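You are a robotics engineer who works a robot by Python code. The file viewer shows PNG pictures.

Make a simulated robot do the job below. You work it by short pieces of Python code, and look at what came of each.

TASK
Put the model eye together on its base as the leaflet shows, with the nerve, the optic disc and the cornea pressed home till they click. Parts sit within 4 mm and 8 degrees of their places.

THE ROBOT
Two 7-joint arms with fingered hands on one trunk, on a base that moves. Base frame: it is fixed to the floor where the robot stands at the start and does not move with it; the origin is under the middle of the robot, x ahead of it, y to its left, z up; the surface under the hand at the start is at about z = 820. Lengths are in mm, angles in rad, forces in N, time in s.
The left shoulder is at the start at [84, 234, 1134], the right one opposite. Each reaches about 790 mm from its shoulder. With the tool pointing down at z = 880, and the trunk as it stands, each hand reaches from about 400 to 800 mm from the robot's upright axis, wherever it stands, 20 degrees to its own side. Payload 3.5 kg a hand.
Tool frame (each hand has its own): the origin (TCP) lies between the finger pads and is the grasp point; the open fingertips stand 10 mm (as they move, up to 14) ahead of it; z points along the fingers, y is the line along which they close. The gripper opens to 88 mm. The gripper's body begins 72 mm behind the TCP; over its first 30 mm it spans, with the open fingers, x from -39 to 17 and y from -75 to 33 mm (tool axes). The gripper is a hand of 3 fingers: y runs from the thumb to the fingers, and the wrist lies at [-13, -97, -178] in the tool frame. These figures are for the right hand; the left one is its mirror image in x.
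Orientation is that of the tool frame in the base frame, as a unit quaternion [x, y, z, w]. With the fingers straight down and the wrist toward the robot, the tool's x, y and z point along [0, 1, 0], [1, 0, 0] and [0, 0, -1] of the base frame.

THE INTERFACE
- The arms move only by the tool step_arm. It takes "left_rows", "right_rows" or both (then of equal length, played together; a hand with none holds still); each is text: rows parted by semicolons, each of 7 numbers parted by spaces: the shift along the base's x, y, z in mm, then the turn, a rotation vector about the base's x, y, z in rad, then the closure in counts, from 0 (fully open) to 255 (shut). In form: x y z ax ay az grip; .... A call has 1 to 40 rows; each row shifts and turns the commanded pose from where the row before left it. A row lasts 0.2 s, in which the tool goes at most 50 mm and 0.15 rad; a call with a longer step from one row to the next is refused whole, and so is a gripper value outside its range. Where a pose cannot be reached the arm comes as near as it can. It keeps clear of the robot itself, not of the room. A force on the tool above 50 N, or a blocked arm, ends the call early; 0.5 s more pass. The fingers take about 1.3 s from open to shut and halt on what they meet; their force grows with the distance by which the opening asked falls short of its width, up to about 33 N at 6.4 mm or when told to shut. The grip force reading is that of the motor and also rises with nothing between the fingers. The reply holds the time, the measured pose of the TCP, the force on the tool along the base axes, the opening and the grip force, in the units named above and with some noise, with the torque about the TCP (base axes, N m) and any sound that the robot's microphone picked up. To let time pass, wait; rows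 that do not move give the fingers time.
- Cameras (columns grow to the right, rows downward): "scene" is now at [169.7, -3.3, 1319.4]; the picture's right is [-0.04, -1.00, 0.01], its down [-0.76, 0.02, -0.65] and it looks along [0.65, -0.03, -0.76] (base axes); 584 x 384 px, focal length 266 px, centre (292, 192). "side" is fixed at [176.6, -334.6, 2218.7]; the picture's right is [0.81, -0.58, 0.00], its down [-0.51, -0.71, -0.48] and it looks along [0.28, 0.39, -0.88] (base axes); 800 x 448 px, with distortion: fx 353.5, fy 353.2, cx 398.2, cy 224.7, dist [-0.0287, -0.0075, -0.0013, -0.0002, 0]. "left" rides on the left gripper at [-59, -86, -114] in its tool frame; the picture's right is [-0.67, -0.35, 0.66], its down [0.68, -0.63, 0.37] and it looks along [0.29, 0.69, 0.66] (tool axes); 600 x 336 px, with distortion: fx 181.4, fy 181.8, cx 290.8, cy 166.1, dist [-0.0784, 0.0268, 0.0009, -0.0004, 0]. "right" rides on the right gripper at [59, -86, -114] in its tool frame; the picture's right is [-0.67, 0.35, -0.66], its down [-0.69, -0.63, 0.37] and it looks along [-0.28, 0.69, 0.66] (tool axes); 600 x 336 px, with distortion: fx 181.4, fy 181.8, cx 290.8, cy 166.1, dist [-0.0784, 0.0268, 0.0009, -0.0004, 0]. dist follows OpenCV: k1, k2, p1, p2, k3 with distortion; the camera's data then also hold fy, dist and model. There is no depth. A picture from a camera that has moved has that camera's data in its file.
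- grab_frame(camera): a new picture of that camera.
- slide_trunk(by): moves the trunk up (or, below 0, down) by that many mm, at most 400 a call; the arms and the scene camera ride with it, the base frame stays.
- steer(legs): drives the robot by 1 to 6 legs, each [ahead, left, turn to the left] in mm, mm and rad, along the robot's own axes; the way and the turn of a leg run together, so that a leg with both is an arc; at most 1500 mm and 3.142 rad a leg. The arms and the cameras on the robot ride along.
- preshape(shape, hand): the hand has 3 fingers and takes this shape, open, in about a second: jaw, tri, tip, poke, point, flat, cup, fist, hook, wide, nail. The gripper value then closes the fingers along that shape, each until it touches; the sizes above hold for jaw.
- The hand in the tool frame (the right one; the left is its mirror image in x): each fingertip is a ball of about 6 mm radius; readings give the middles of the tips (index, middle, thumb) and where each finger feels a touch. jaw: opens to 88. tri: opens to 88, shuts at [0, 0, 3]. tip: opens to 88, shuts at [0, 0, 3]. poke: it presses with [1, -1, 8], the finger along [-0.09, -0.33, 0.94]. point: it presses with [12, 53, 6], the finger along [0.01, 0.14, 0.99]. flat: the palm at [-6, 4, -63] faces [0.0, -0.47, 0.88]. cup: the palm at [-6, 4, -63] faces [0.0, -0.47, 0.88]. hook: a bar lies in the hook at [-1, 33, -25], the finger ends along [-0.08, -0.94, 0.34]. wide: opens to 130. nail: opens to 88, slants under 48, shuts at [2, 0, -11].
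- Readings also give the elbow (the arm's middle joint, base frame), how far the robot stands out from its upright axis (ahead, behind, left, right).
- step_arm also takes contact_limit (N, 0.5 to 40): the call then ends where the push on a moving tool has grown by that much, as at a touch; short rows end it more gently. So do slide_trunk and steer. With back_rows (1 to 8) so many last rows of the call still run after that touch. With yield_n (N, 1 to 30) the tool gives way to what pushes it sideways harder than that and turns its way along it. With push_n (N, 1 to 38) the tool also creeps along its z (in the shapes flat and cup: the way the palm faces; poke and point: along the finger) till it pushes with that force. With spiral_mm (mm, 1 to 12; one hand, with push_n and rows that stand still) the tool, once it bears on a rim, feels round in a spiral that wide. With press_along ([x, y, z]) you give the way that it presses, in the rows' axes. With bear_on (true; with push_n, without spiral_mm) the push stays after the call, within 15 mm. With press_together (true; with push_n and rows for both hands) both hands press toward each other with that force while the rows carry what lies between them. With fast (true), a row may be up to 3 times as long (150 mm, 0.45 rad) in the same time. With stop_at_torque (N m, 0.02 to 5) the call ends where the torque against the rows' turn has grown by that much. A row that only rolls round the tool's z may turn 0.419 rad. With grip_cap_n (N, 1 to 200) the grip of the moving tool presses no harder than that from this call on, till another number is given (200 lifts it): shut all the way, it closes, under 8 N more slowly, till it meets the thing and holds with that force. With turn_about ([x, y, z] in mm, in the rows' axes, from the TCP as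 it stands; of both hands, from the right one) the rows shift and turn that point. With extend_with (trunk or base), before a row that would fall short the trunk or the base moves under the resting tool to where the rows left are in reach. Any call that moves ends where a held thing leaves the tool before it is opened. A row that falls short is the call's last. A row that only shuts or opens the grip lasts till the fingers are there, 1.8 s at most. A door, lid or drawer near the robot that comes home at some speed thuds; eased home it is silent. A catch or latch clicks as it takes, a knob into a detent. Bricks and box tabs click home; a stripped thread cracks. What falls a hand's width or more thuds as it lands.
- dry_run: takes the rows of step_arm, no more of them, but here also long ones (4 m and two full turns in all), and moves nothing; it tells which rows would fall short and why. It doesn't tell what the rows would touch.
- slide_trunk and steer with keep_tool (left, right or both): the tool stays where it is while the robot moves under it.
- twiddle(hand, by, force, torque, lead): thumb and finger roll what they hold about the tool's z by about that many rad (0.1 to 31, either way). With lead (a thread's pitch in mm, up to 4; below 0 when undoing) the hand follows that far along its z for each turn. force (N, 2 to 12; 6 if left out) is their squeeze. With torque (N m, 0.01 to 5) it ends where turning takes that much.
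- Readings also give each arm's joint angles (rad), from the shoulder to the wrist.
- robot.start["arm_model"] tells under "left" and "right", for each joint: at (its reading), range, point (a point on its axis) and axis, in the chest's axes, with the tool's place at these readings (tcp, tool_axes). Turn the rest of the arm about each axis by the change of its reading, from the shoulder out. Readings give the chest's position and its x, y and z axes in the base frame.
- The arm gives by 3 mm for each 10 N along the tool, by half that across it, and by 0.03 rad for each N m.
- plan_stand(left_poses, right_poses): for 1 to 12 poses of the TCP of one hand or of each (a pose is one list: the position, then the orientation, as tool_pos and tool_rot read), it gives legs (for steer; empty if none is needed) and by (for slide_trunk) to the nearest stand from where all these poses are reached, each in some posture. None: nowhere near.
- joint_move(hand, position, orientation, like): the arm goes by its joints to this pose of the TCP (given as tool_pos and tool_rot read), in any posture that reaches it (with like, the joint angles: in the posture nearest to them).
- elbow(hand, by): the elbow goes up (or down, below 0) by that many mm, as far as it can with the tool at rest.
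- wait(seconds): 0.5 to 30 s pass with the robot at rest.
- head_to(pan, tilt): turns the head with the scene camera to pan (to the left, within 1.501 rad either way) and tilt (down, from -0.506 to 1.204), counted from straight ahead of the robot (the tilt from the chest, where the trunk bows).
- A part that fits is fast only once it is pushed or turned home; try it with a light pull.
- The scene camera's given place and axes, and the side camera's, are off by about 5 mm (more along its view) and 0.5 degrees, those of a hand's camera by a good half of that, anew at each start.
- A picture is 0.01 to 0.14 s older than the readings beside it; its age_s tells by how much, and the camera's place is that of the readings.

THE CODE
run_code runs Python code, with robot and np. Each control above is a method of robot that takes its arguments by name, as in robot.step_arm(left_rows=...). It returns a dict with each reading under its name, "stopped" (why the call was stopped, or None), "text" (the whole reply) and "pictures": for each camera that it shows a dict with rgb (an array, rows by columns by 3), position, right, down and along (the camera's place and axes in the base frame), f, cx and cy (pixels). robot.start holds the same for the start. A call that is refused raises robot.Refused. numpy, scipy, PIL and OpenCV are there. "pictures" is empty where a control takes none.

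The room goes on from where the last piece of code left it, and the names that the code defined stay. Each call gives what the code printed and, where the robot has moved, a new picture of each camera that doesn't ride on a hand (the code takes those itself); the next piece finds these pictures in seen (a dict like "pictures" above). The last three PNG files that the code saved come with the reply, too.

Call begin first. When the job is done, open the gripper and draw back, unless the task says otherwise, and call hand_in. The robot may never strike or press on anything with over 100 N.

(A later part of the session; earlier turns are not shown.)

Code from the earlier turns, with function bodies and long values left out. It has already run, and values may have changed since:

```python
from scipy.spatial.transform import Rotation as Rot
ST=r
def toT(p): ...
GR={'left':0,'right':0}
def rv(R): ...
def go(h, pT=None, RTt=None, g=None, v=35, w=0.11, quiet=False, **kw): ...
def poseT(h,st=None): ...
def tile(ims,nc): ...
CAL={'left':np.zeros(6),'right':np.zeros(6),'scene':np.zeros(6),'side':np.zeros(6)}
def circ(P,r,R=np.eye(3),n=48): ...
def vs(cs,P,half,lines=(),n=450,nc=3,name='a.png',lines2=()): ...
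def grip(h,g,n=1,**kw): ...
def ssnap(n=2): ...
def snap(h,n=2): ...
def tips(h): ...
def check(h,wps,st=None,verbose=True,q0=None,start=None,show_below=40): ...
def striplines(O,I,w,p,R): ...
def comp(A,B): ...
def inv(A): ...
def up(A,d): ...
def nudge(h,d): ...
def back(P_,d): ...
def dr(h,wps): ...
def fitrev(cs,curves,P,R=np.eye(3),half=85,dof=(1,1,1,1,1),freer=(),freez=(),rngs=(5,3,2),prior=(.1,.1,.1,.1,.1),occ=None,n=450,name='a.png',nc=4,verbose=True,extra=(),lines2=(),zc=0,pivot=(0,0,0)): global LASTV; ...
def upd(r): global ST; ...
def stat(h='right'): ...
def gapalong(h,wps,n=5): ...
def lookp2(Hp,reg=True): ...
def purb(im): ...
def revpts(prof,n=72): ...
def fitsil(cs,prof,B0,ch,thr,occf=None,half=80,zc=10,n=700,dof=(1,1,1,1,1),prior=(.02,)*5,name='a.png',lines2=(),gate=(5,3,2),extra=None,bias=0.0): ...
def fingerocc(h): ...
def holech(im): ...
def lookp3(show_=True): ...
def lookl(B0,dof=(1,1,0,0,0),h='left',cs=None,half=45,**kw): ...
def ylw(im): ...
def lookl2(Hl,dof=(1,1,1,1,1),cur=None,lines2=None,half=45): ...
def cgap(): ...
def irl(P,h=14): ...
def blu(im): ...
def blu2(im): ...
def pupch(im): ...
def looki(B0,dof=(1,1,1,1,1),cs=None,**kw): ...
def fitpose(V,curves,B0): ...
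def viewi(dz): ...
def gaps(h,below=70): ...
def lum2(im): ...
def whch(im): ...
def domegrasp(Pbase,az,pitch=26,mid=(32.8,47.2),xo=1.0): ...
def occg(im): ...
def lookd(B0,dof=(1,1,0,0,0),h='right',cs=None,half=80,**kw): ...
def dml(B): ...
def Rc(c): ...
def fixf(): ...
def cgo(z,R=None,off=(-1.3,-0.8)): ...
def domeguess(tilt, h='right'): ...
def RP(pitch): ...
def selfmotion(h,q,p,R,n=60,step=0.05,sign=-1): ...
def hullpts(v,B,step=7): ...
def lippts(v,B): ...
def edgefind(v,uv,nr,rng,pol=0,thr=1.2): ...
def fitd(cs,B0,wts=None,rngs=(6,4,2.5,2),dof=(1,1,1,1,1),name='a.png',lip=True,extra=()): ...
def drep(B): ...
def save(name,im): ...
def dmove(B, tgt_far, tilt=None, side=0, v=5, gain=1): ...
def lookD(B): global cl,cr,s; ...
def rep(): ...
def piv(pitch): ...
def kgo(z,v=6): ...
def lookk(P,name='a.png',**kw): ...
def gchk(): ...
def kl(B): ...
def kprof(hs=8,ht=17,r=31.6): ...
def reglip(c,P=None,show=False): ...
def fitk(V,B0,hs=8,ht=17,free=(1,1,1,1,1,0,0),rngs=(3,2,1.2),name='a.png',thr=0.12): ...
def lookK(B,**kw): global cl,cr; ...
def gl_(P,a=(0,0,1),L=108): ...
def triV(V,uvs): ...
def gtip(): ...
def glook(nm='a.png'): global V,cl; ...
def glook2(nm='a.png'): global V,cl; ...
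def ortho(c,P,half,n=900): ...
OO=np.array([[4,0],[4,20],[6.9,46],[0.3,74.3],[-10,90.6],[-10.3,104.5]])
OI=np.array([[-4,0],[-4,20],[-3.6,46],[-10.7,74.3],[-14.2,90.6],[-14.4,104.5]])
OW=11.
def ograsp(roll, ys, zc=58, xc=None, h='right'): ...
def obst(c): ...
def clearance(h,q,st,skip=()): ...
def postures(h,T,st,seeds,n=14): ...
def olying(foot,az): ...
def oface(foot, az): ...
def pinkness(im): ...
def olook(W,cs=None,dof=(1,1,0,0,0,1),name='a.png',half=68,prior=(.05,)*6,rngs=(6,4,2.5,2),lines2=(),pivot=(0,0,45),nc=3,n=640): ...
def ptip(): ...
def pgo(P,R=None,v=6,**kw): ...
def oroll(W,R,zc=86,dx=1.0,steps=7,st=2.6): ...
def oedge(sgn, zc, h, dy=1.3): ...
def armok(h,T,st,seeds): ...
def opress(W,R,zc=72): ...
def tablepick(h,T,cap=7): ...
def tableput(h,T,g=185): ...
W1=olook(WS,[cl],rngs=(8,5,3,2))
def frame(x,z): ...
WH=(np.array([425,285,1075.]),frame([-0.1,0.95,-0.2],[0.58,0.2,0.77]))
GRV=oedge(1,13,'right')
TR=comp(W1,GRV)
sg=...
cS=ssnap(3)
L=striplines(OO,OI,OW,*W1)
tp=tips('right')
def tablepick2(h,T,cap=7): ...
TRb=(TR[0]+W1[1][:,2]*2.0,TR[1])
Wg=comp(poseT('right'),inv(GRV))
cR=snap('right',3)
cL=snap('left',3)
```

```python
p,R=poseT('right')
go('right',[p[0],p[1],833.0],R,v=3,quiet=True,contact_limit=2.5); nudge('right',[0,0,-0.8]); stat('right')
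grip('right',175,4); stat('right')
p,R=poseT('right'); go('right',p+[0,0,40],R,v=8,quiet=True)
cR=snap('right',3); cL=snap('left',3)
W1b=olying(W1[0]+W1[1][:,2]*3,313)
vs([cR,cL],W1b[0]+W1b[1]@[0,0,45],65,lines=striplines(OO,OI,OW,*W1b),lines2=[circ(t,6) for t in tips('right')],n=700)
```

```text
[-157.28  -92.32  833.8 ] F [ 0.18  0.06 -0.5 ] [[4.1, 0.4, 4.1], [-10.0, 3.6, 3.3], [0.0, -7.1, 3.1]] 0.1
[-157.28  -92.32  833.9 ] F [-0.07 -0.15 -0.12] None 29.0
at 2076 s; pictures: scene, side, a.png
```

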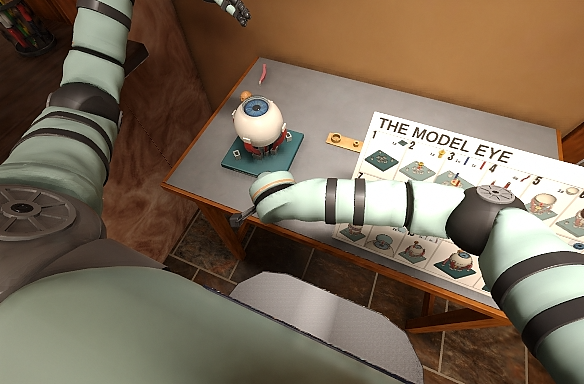

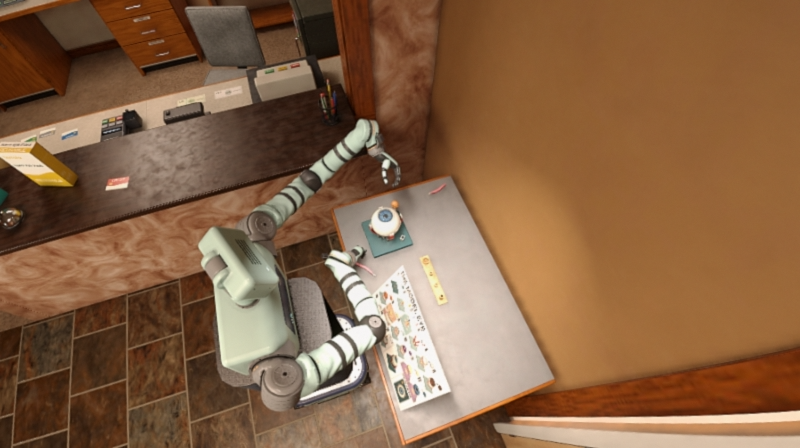

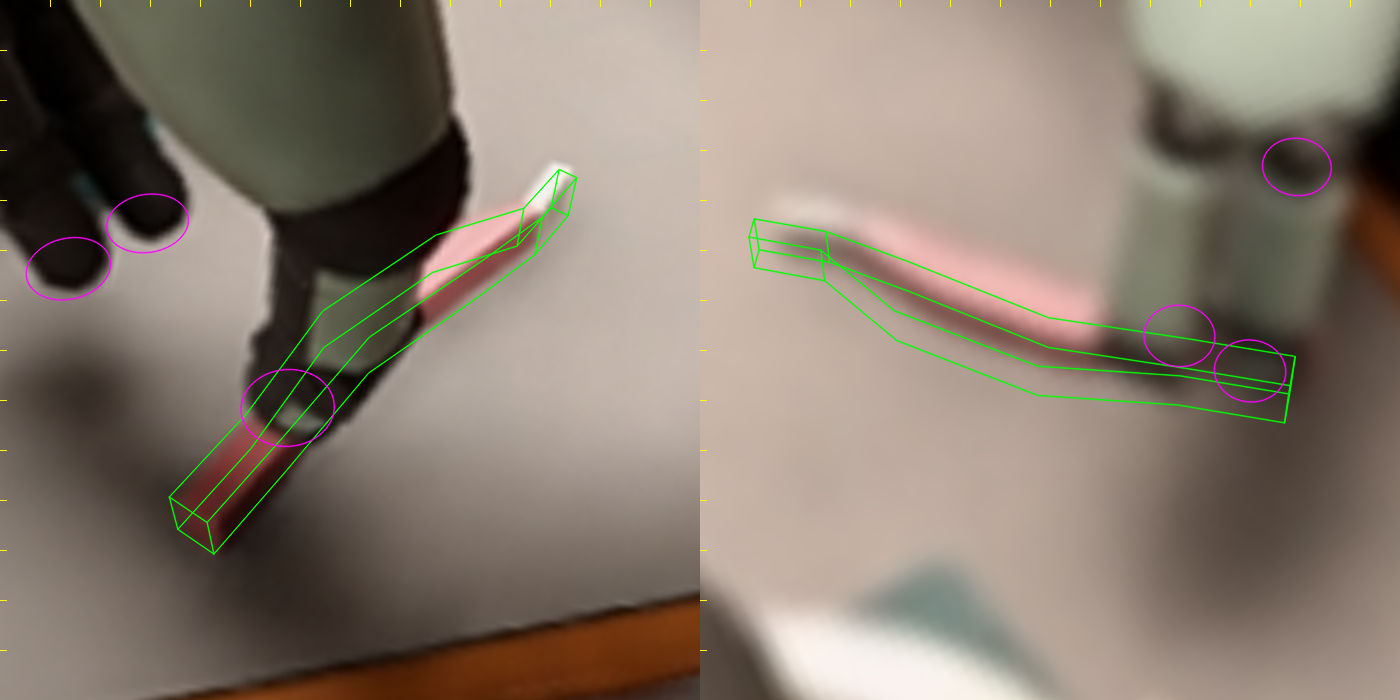

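```python
def tablepick2(h,T,cap=7,zmin=831.3):
    go(h,np.r_[T[0][:2],837.],T[1],v=5,quiet=True,contact_limit=2.5)
    d=T[0]-poseT(h)[0]; nudge(h,[d[0],d[1],-2.0]); F0=toT(ST[h+'_mean force'])
    for i in range(9):
        if poseT(h)[0][2]<zmin: break
        nudge(h,[0,0,-1.1]); F=toT(ST[h+'_mean force'])
        if F[2]-min(F0[2],.5)>1.0 or ST.get(h+'_touch'): print('touch',poseT(h)[0],F); nudge(h,[0,0,0.9]); break
    print('at',poseT(h)[0]-T[0],toT(ST[h+'_mean force']),ST.get(h+'_touch'))
    grip(h,255,3,grip_cap_n=cap)
    for i in range(4):
        if ST[h+'_finger_force']>cap-1.5: break
        grip(h,255,4)
    print(ST[h+'_opening'],ST[h+'_finger_force'],ST[h+'_fingertips'],ST.get(h+'_touch'))
    for i in range(2): nudge(h,[0,0,4])
    print(ST[h+'_opening'],ST[h+'_finger_force'],ST[h+'_fingertips'],ST.get(h+'_touch'))
GRV=oedge(1,16,'right'); TR=comp(W1b,GRV); print(TR[0]); 
o=check('right',[up(TR,25),TR],show_below=60)
go('right',*up(TR,22),v=8,w=0.05,quiet=True)
tablepick2('right',TR)
Wg=comp(poseT('right'),inv(GRV))
cR=snap('right',3); cL=snap('left',3)
vs([cR,cL],Wg[0]+Wg[1]@[0,0,45],65,lines=striplines(OO,OI,OW,*Wg),lines2=[circ(t,6) for t in tips('right')],n=700)
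```

```text
[301.9  319.81 829.8 ]
[302. 320. 855.] ik 0.000 {'sock': (54, 'finger'), 'ftable': (25, 'finger')} elb [ 270.  -34. 1109.] q [ 1.24  0.02 -1.57  1.51  0.85 -1.26  1.59]
[302. 320. 830.] ik 0.001 {'table': (57, 'knuckle'), 'sock': (52, 'finger'), 'ftable': (0, 'finger')} elb [ 262.  -31. 1097.] q [ 1.2   0.   -1.61  1.44  0.8  -1.2   1.58]
at [0.66 0.55 0.8 ] [-0.4   0.05 -0.02] None
3.9 7.3 [[4.7, 6.8, 4.1], [-8.8, 7.7, 3.6], [0.7, -9.5, 3.0]] [[5.9, 3.6, 3.7], [-10.5, 3.3, 3.4], [0.1, -5.7, 2.1]]
3.9 6.9 [[5.7, 6.0, 4.6], [-8.8, 7.7, 3.6], [0.7, -9.5, 3.0]] [[6.2, 2.7, 3.2], [-9.9, 3.3, 2.2], [0.3, -5.3, 3.1]]
at 2085 s; pictures: scene, side, a.png
```

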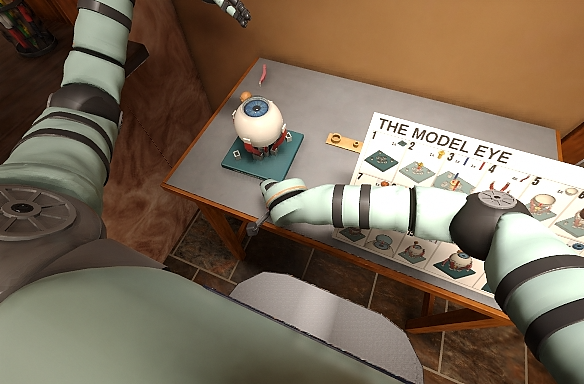

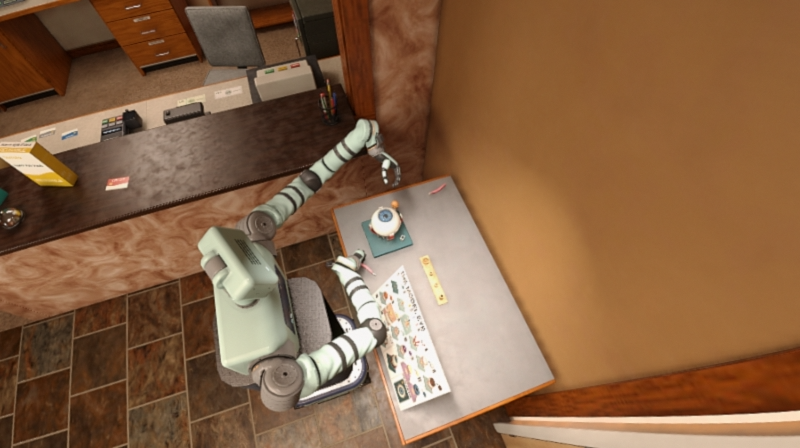

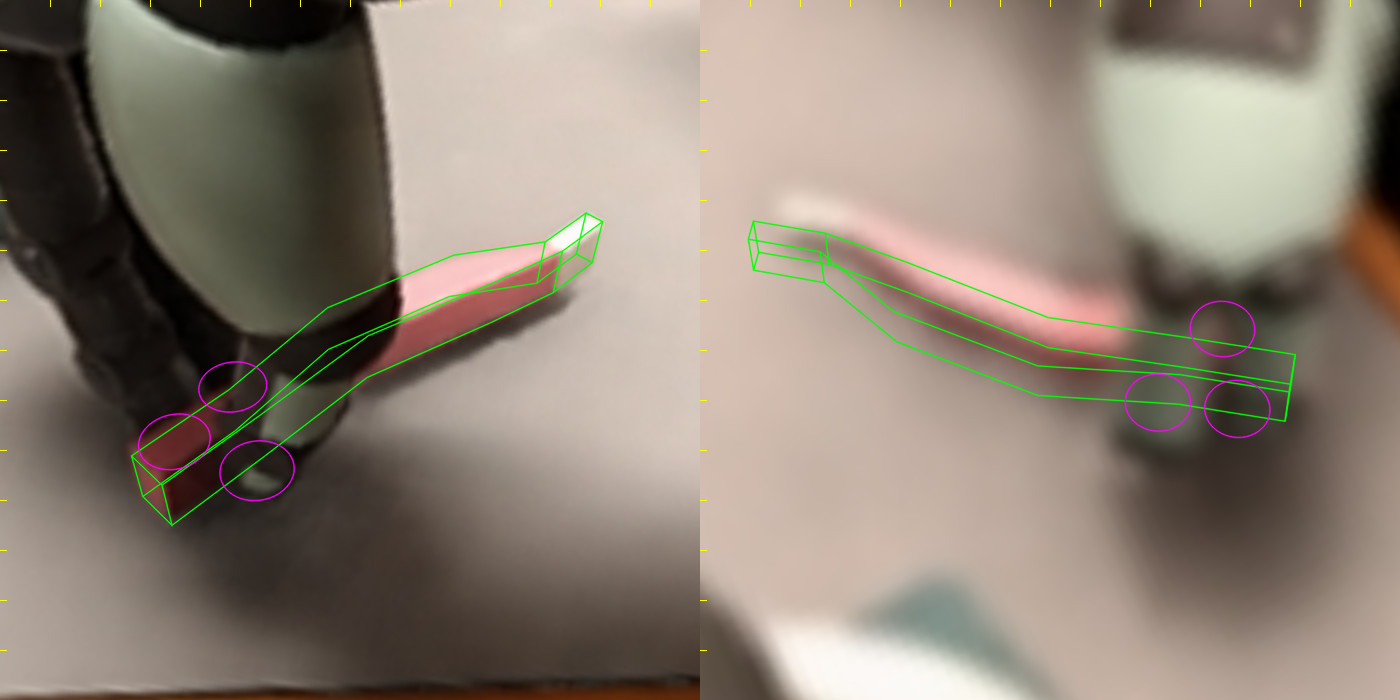

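```python
HR=inv(GRV)
def stripgap(h,H,wps,n=6):
    p0,R0=poseT(h); best={}
    P=np.c_[(OO[:,0]+OI[:,0])/2,np.zeros(6),OO[:,1]]
    for p,R in wps:
        for t in np.linspace(0,1,n+1)[1:]:
            W=comp((p0+(np.array(p)-p0)*t,Rot.from_rotvec(rv(R@R0.T)*t).as_matrix()@R0),H)
            for c in P@W[1].T+W[0]:
                for k,d in obst(c).items():
                    if k not in best or d-7<best[k][0]: best[k]=(round(d-7),W[0].round().tolist())
        p0,R0=np.array(p),R
    print('strip gaps',{k:v for k,v in best.items() if v[0]<50})
TRh=comp(WH,GRV); GT=ograsp(52,-1,zc=60,h='left'); TLh=comp(WH,GT)
p,R=poseT('right'); Rm=Rot.from_rotvec(0.5*rv(TRh[1]@R.T)).as_matrix()@R
wr4=[(p+[0,0,50],R),(np.array([320,305,980.]),R),(np.array([380,290,1070.]),Rm),TRh]
o=check('right',wr4,show_below=70); dr('right',wr4); gapalong('right',wr4); stripgap('right',HR,wr4)
```

```text
[303. 321. 890.] ik 0.000 {'sock': (61, 'finger'), 'ftable': (26, 'finger')} elb [ 279.  -35. 1127.] q [ 1.29  0.05 -1.52  1.57  0.93 -1.32  1.6 ]
[320. 305. 980.] ik 0.000 {} elb [ 301.  -56. 1182.] q [ 1.45  0.17 -1.38  1.73  1.17 -1.45  1.6 ]
[ 380.  290. 1070.] ik 0.000 {} elb [ 311.  -66. 1259.] q [ 1.67  0.28 -1.35  1.75  1.22 -1.38  0.97]
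[ 430.  288. 1089.] ik 0.002 {} elb [ 312.  -80. 1276.] q [ 1.71  0.34 -1.44  1.73  1.02 -1.13  0.32]
every row is in reach
min gap (141, 'finger', 'finger', [430.0, 288.0, 1089.0])
strip gaps {'table': (16, [293.0, 332.0, 844.0])}
at 2085 s; pictures: scene, side
```

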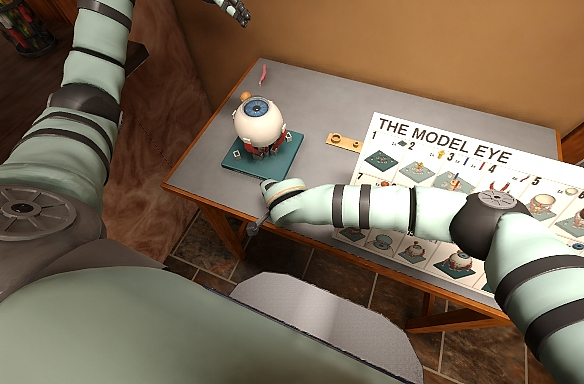

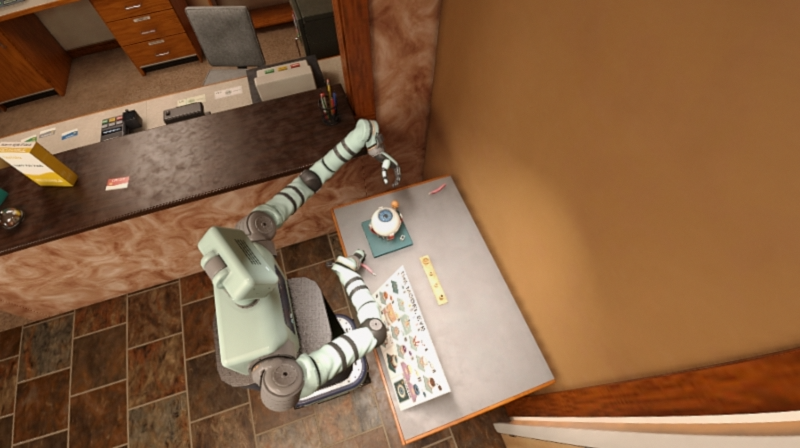

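```python
for w_ in wr4:
    r=go('right',*w_,v=15,w=0.07,quiet=True); assert not r['stopped']
print(poseT('right')[0],ST['right_opening'],ST['right_finger_force'],ST.get('right_touch'),ST['right_joint angles'])
GR['left']=165
o=check('left',[back(TLh,45)],show_below=70); gapalong('left',[back(TLh,45),TLh])
go('left',*back(TLh,45),v=15); print(ST['left_joint angles'])
Wg=comp(poseT('right'),HR)
cR=snap('right',3); cL=snap('left',3); cS=ssnap(3)
vs([cR,cL,cS],Wg[0]+Wg[1]@[0,0,52],70,lines=striplines(OO,OI,OW,*Wg),lines2=[circ(t,6) for t in tips('left')],n=650)
```

```text
[ 428.17  287.07 1089.9 ] 4.5 7.2 [[4.7, 2.3, 2.6], [-9.7, 2.4, 2.7], [0.1, -5.5, 2.3]] [1.721, 0.342, -1.445, 1.742, 1.028, -1.141, 0.328]
[ 475.  338. 1139.] ik 0.000 {'counter': (68, 'upper')} elb [ 207.  536. 1084.] q [ 0.73  0.72  0.07  1.59  2.19 -2.05  1.89]
min gap (26, 'finger', 'finger', [462.0, 298.0, 1124.0])
left T [ 474.85  338.13 1139.  ] F [ 0.32 -0.01  0.2 ] open 31.4 gf 0.1 elb [ 204.  533. 1083.]  ['right_touch: [[4.5, 2.4, 2.5], [-9.1, 2.5, 2.9], [-0.4, -5.5, 2.2]]', 'stops so far: 1']
[0.728, 0.716, 0.07, 1.592, 2.185, -2.042, 1.885]
at 2096 s; pictures: scene, side, a.png
```

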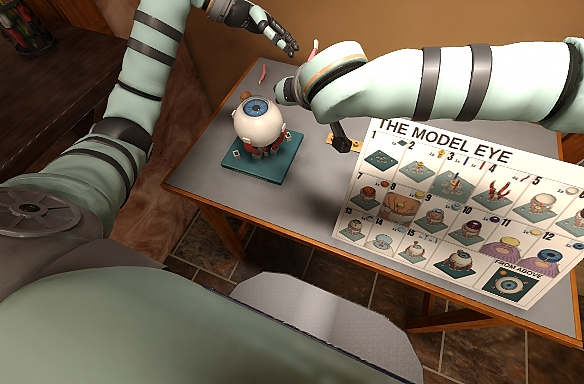

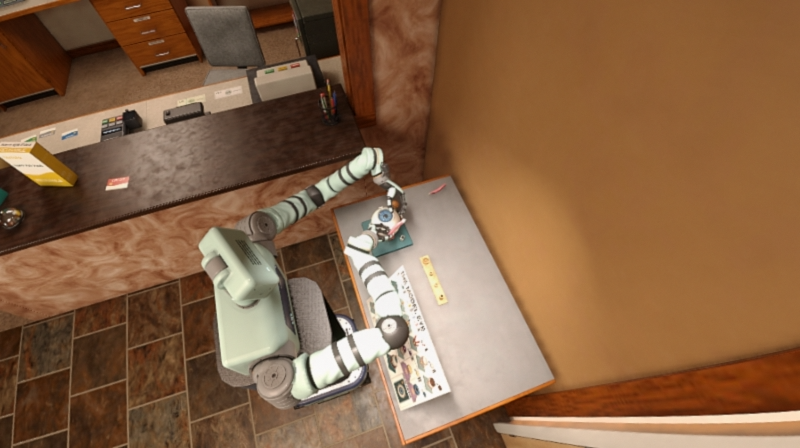

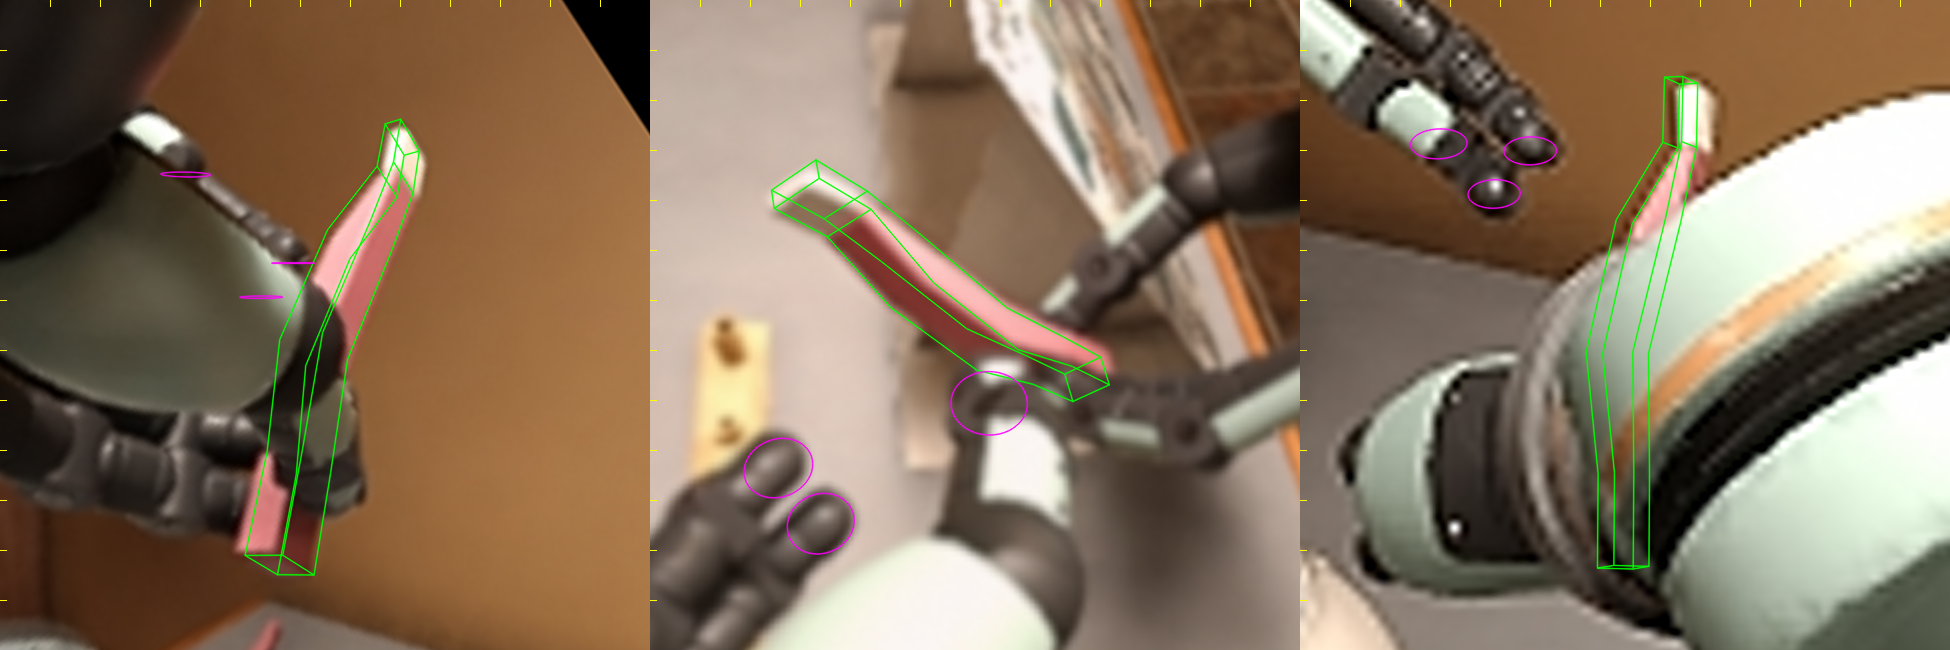

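```python
Wf=olook(Wg,[cR,cL],dof=(1,)*6,prior=(.15,)*3+(.1,)*3,lines2=striplines(OO,OI,OW,*Wg),rngs=(3,2.5,2,1.5),name=None)
print(comp(inv(Wg),Wf)[0], np.degrees(rv(comp(inv(Wg),Wf)[1])))
T1=comp(Wf,GT)
go('left',*back(T1,16),v=8,w=0.04,quiet=True,contact_limit=2.5)
cR=snap('right',3); cL=snap('left',3)
Wf2=olook(Wf,[cR,cL],dof=(1,)*6,prior=(.15,)*3+(.1,)*3,lines2=[circ(t,6) for t in tips('left')],rngs=(3,2.5,2,1.5),n=800)
print(comp(inv(Wg),Wf2)[0], np.degrees(rv(comp(inv(Wg),Wf2)[1])))
```

```text
edge fit: n [89, 61] median px 0.18 grow [-0.27 -1.96]
foot [ 416.59  280.42 1079.38] az 20.6 x [-0.    0.94 -0.35] y [-0.73  0.24  0.64]
[-3.37  7.1  -1.71] [ 7.35  4.04 -9.89]
edge fit: n [114, 41] median px 0.19 grow [-0.2  -1.94]
foot [ 419.25  282.64 1077.52] az 19.1 x [ 0.04  0.94 -0.34] y [-0.75  0.26  0.61]
[-1.09  3.95 -1.14] [  5.48   2.18 -11.48]
at 2098 s; pictures: scene, side, a.png
```

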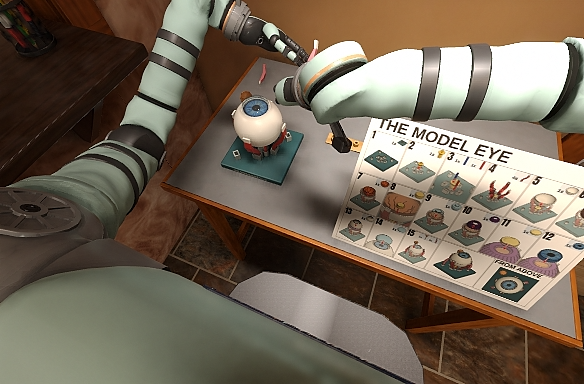

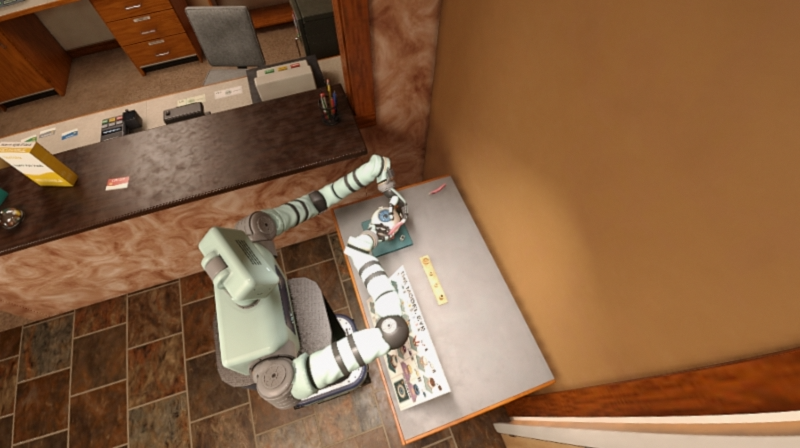

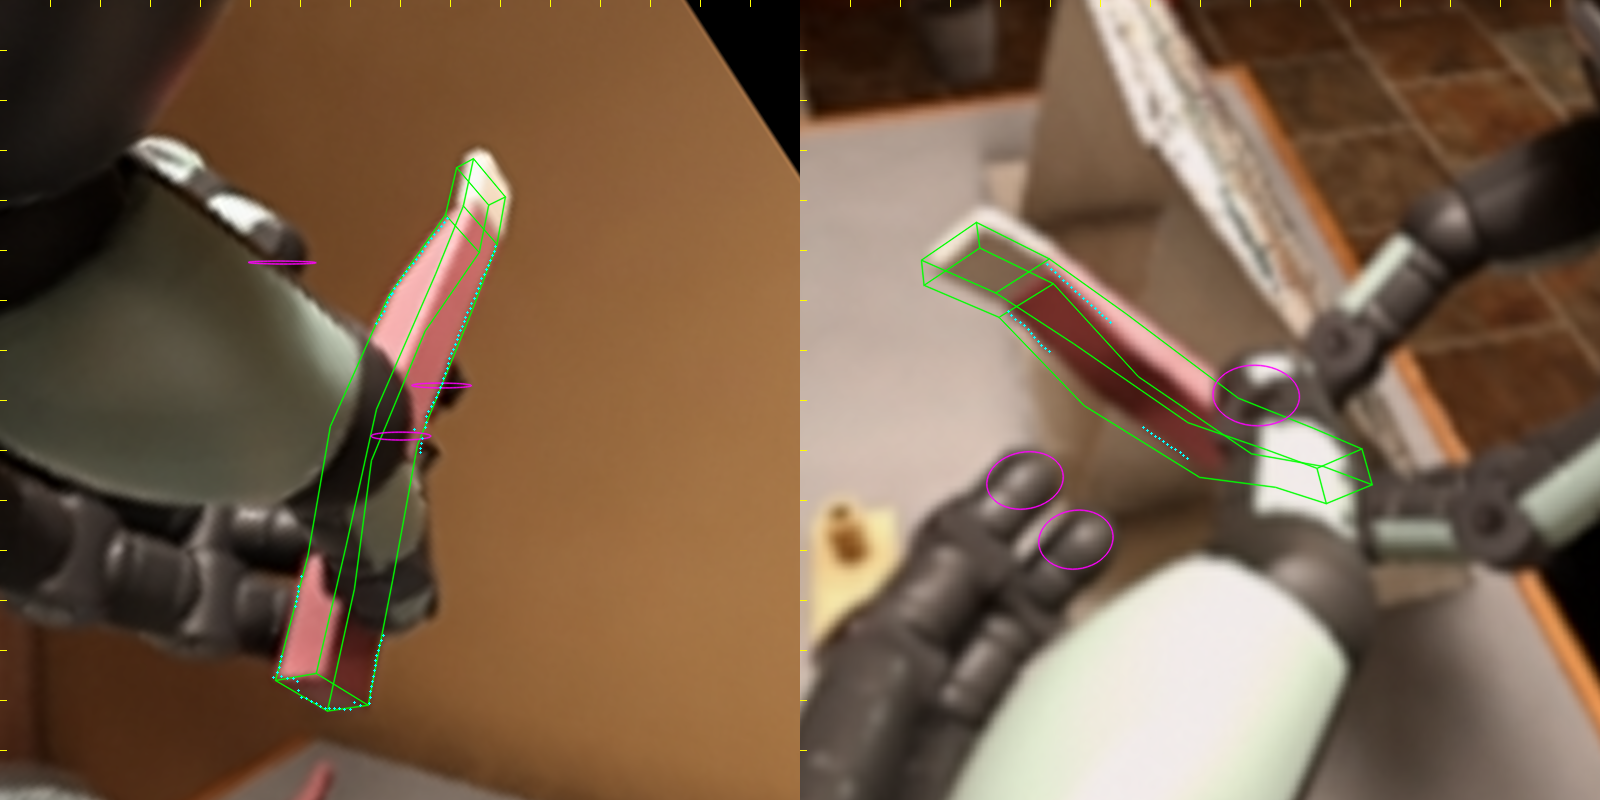

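```python
print(CAL)
def pinkness(im):
    im=np.asarray(im,np.float32); return sg(((im[...,0]-2*im[...,1]+im[...,2])/(im.sum(-1)+30)-0.06)/0.015)*sg((im[...,0]-im[...,1]-12)/3)
save('b.png',tile([np.repeat((pinkness(v['rgb'])*255).astype(np.uint8)[...,None],3,2) for v in LASTV],2))
Wg=comp(poseT('right'),HR)
Wf2=olook(Wg,[cR,cL],dof=(1,)*6,prior=(.2,)*3+(.2,)*3,lines2=[circ(t,6) for t in tips('left')],rngs=(3,2.5,2,1.5),n=800)
print(comp(inv(Wg),Wf2)[0], np.degrees(rv(comp(inv(Wg),Wf2)[1])))
```

```text
{'left': array([-0.78, -0.28, -1.45, -0.01,  0.  ,  0.  ]), 'right': array([ 4.93,  0.03,  4.87, -0.  , -0.01,  0.  ]), 'scene': array([ 3.58,  1.34, -9.85,  0.  , -0.  , -0.  ]), 'side': array([0., 0., 0., 0., 0., 0.])}
edge fit: n [103, 72] median px 0.13 grow [-0.39 -0.42]
foot [ 420.04  282.56 1076.72] az 19.0 x [-0.06  0.97 -0.23] y [-0.77  0.1   0.63]
[-1.06  2.9  -1.24] [ 3.17  0.66 -2.63]
at 2098 s; pictures: b.png, a.png
```

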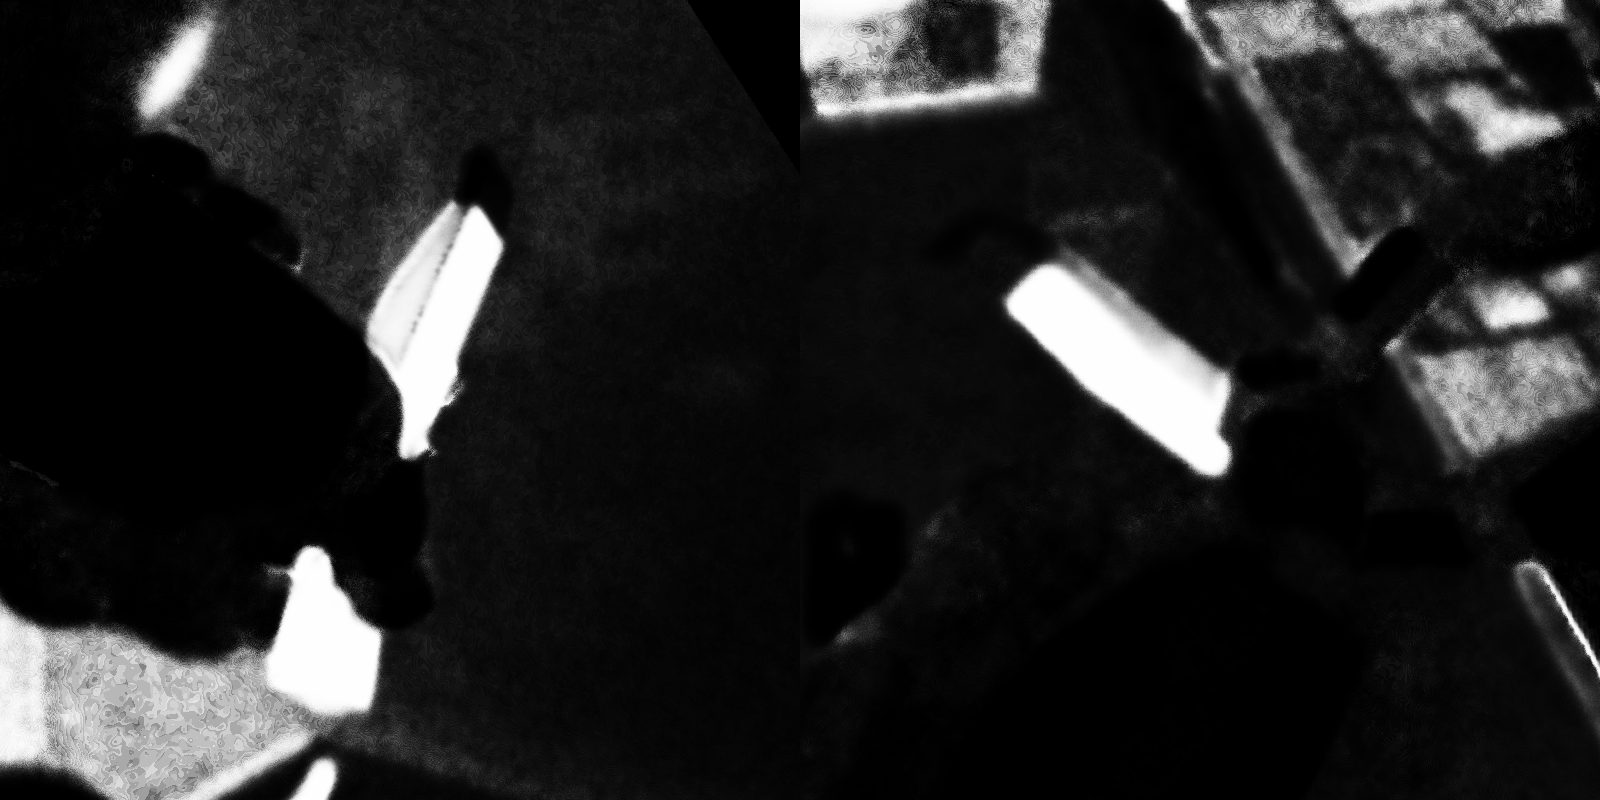

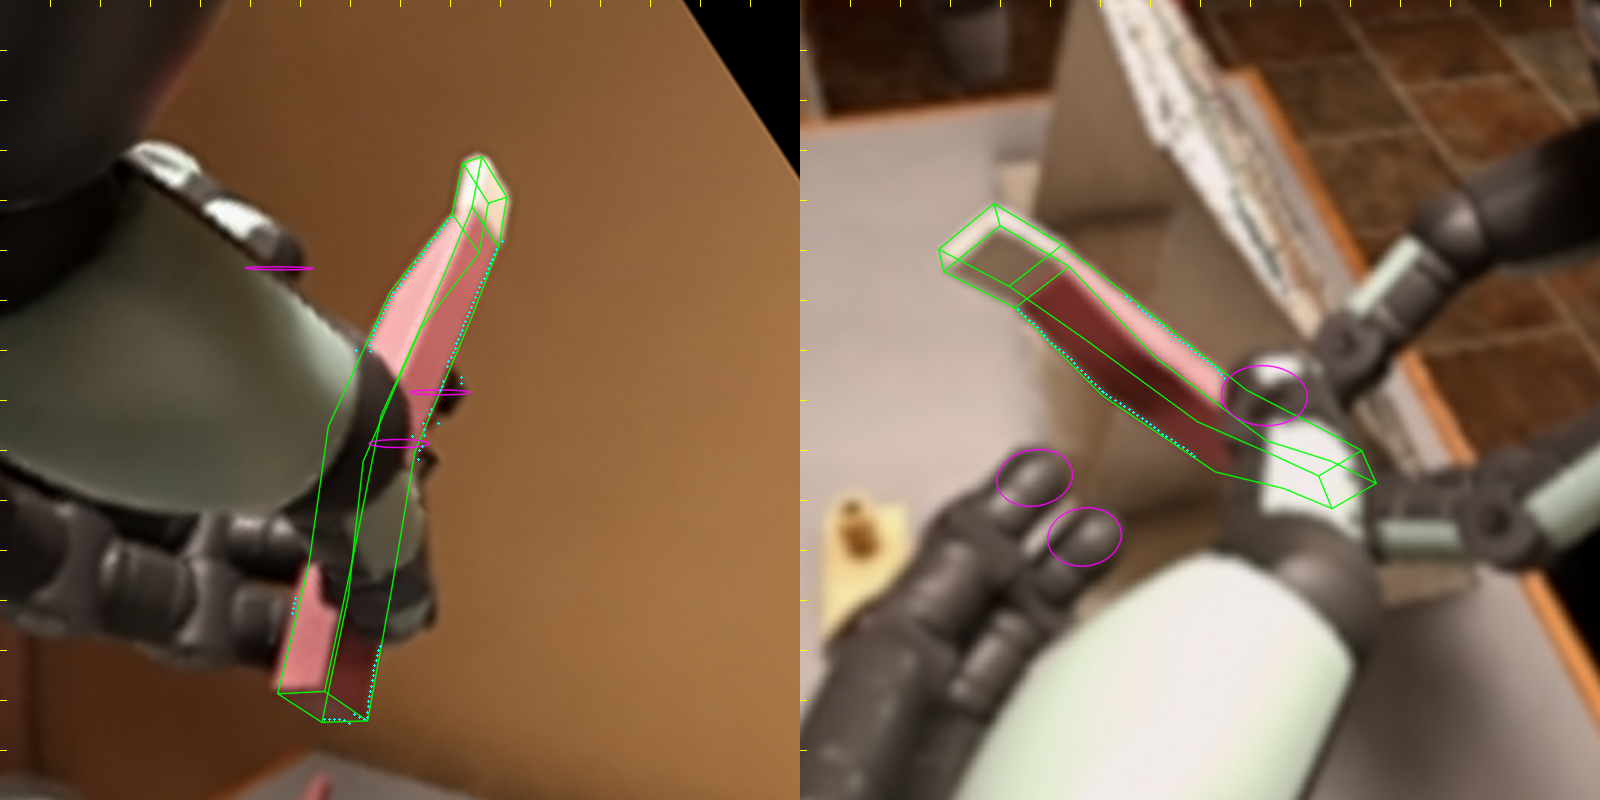

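```python
T1=back(comp(Wf2,GT),-0.8)
go('left',*back(T1,12),v=4,w=0.04,quiet=True,contact_limit=2.5)
go('left',*T1,v=4,w=0.04,quiet=True,contact_limit=2.5); grip('left',190,3)
def inW(W,P): return (np.array(P)-W[0])@W[1]
cR=snap('right',3); cL=snap('left',3)
Wf3=olook(Wf2,[cR,cL],dof=(1,)*6,prior=(.2,)*3+(.3,)*3,lines2=[circ(t,6) for t in tips('left')],rngs=(2.5,2,1.5),n=800)
print('tips in strip frame',inW(Wf3,tips('left')),ST.get('left_touch'))
print([ (z,np.interp(z,OI[:,1],OI[:,0]).round(1),np.interp(z,OO[:,1],OO[:,0]).round(1)) for z in (50,54,60,65,70)])
```

```text
edge fit: n [74, 77] median px 0.14 grow [-0.29 -0.6 ]
foot [ 420.24  282.84 1076.21] az 19.2 x [-0.07  0.97 -0.22] y [-0.78  0.08  0.62]
tips in strip frame [[ -9.14 -17.6   65.07]
 [  0.75 -19.03  53.5 ]
 [ -4.27  17.07  61.83]] None
[(50, np.float64(-4.6), np.float64(6.0)), (54, np.float64(-5.6), np.float64(5.0)), (60, np.float64(-7.1), np.float64(3.6)), (65, np.float64(-8.4), np.float64(2.5)), (70, np.float64(-9.6), np.float64(1.3))]
at 2103 s; pictures: scene, side, a.png
```

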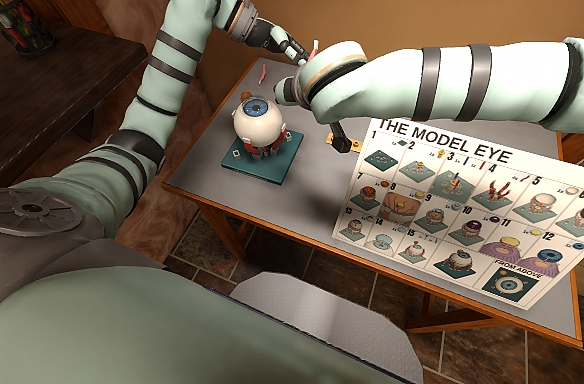

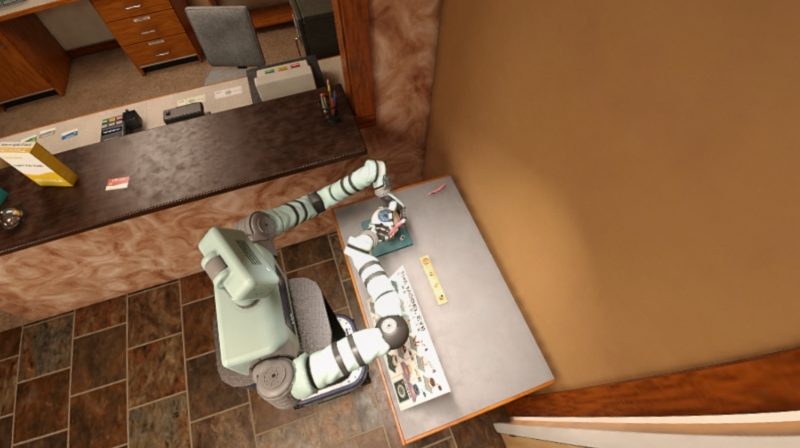

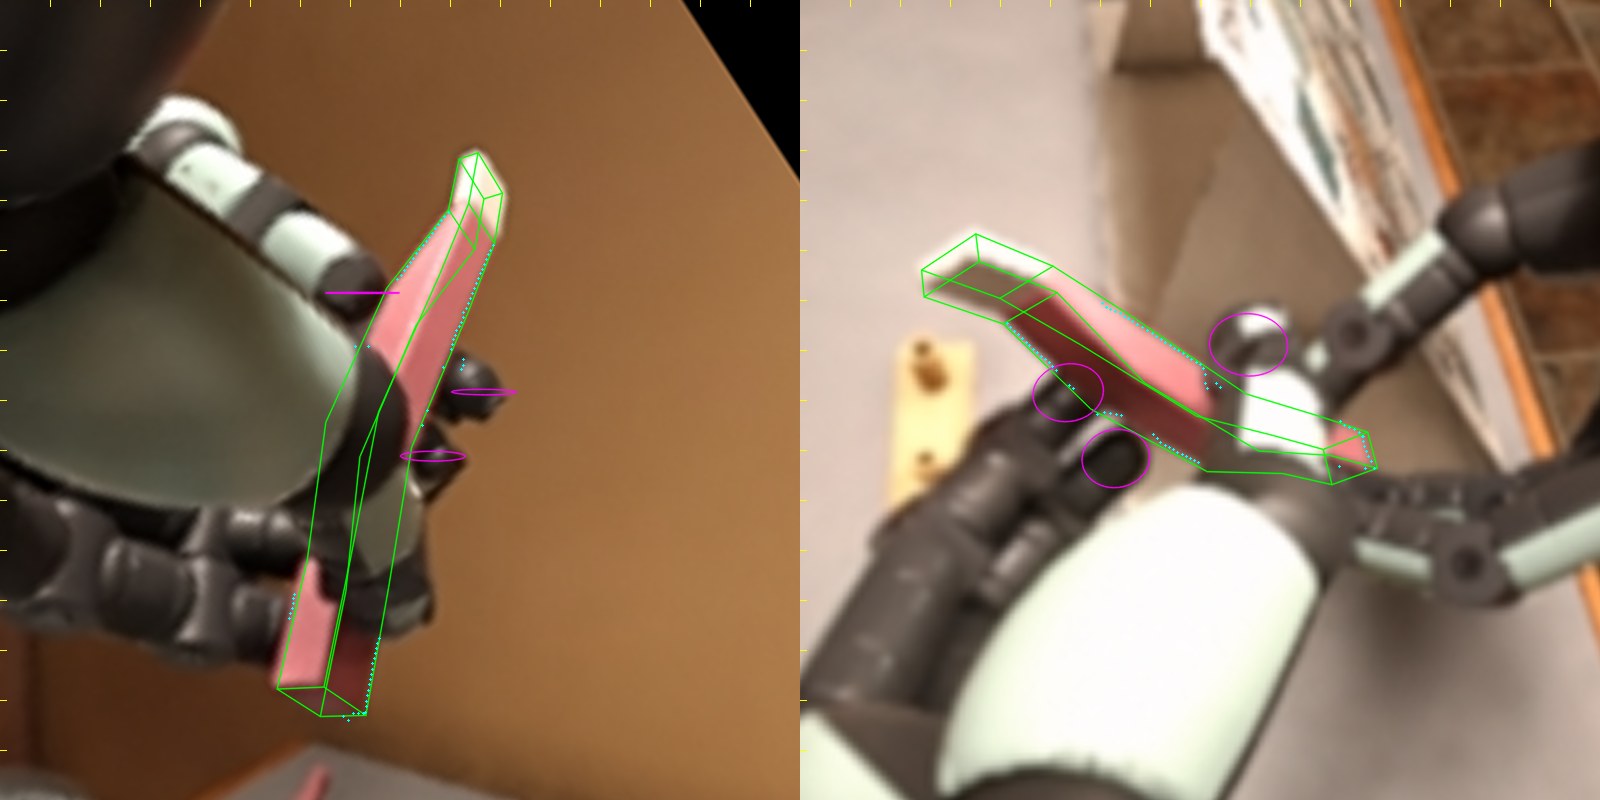

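```python
nudge('left',Wf3[1]@[2.0,0.6,-0.4]); print(inW(Wf3,tips('left')))
grip('left',255,3,grip_cap_n=7)
for i in range(4):
    if ST['left_finger_force']>5.5: break
    grip('left',255,4)
print(ST['left_opening'],ST['left_finger_force'],ST['left_fingertips'],ST.get('left_touch'),toT(ST['left_mean force']))
print(ST['right_opening'],ST['right_finger_force'],ST.get('right_touch'))
cR=snap('right',3); cL=snap('left',3)
Wf4=olook(Wf3,[cR,cL],dof=(1,)*6,prior=(.2,)*3+(.2,)*3,lines2=[circ(t,6) for t in tips('left')],rngs=(3,2.5,2,1.5),n=800)
print('tips in strip frame',inW(Wf4,tips('left')))
```

```text
[[ -5.98 -17.63  64.96]
 [  3.91 -19.06  53.4 ]
 [ -1.11  17.04  61.72]]
7.4 7.0 [[-5.1, 8.7, 4.4], [8.8, 9.9, 2.4], [0.5, -10.9, 1.6]] [[-4.5, 5.4, 4.6], [8.9, 5.6, 4.4], [0.0, -6.2, 2.0]] [0.28 0.09 0.09]
5.5 7.4 [[6.6, 2.8, 2.4], [-9.0, 3.5, 2.5], [-0.1, -5.6, 1.8]]
edge fit: n [91, 71] median px 0.17 grow [-0.24 -0.5 ]
foot [ 420.68  283.06 1075.95] az 20.5 x [-0.06  0.97 -0.23] y [-0.81  0.09  0.59]
tips in strip frame [[ -5.99 -12.01  63.56]
 [  4.14 -12.65  53.77]
 [ -0.49   7.75  61.83]]
at 2105 s; pictures: scene, side, a.png
```

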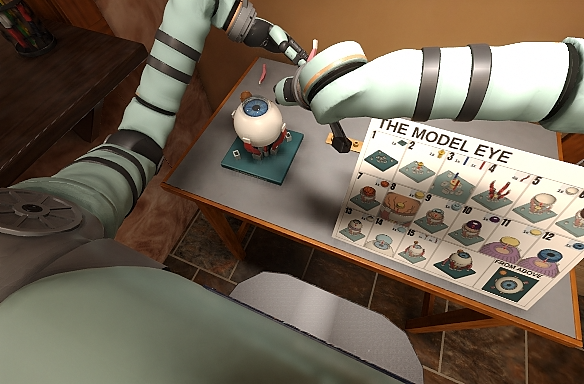

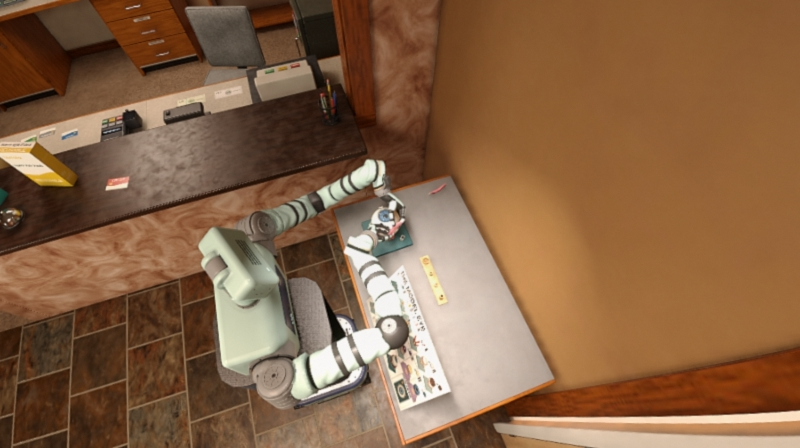

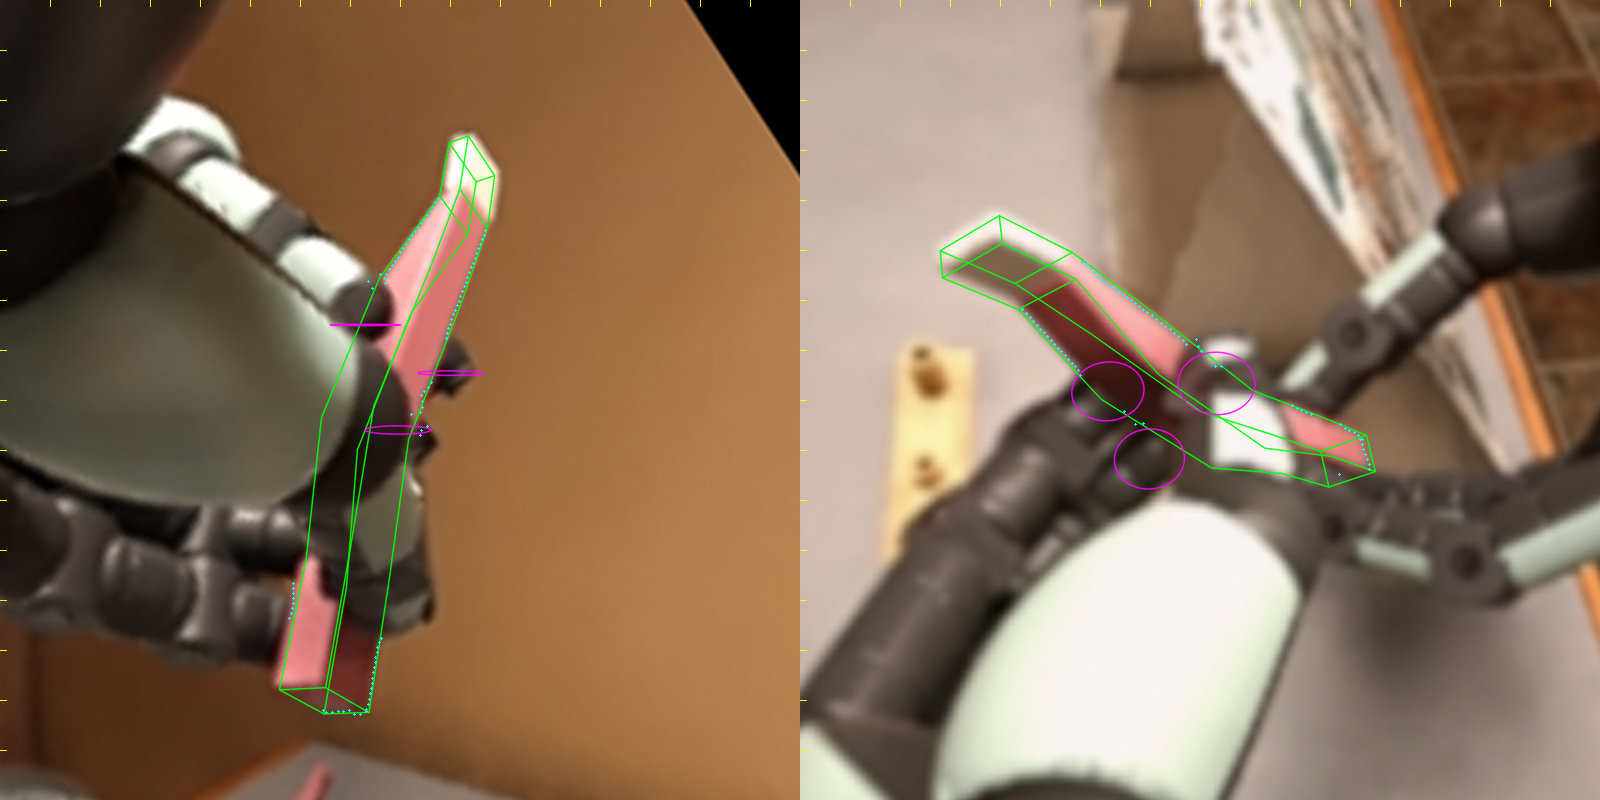

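```python
def avgtouch(h,n=6):
    A=[];B=[]
    for i in range(n):
        upd(robot.wait(seconds=0.5)); t=ST.get(h+'_touch')
        if t and all(x is not None for x in t): A.append(t); B.append(ST[h+'_fingertips'])
    if A: print(len(A),'tips',np.mean(B,0).round(1).tolist(),'touch-tip',(np.mean(A,0)-np.mean(B,0)).round(1).tolist(),ST[h+'_opening'],ST[h+'_finger_force'])
    else: print('no full touch',ST.get(h+'_touch'),ST[h+'_opening'],ST[h+'_finger_force'])
def shut(h,cap=7):
    grip(h,255,3,grip_cap_n=cap)
    for i in range(5):
        if ST[h+'_finger_force']>cap-1.5: break
        grip(h,255,4)
avgtouch('left')
grip('left',200,4); nudge('left',Wf4[1]@[-1.4,0.3,0]); shut('left'); avgtouch('left')
cR=snap('right',3); cL=snap('left',3)
Wf4=olook(Wf4,[cR,cL],dof=(1,)*6,prior=(.2,)*3+(.2,)*3,lines2=[circ(t,6) for t in tips('left')],rngs=(3,2.5,2,1.5),n=800)
print('tips in strip frame',inW(Wf4,tips('left')))
```

```text
6 tips [[-5.1, 8.7, 4.4], [8.8, 9.9, 2.4], [0.5, -10.9, 1.6]] touch-tip [[-0.0, -3.6, -0.4], [0.9, -4.1, 1.4], [-0.5, 4.1, 0.5]] 7.1 6.8
6 tips [[-4.8, 9.0, 3.6], [10.0, 11.2, 3.2], [0.2, -11.3, 2.0]] touch-tip [[1.0, -4.5, 0.1], [-0.2, -4.9, -0.9], [-0.2, 4.2, 0.1]] 8.2 7.0
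edge fit: n [84, 67] median px 0.14 grow [-0.23 -0.53]
foot [ 421.33  283.04 1075.64] az 21.9 x [-0.06  0.97 -0.24] y [-0.81  0.09  0.57]
tips in strip frame [[ -7.85 -11.34  61.69]
 [  1.68 -12.74  50.23]
 [ -3.59   9.13  60.12]]
at 2115 s; pictures: scene, side, a.png
```

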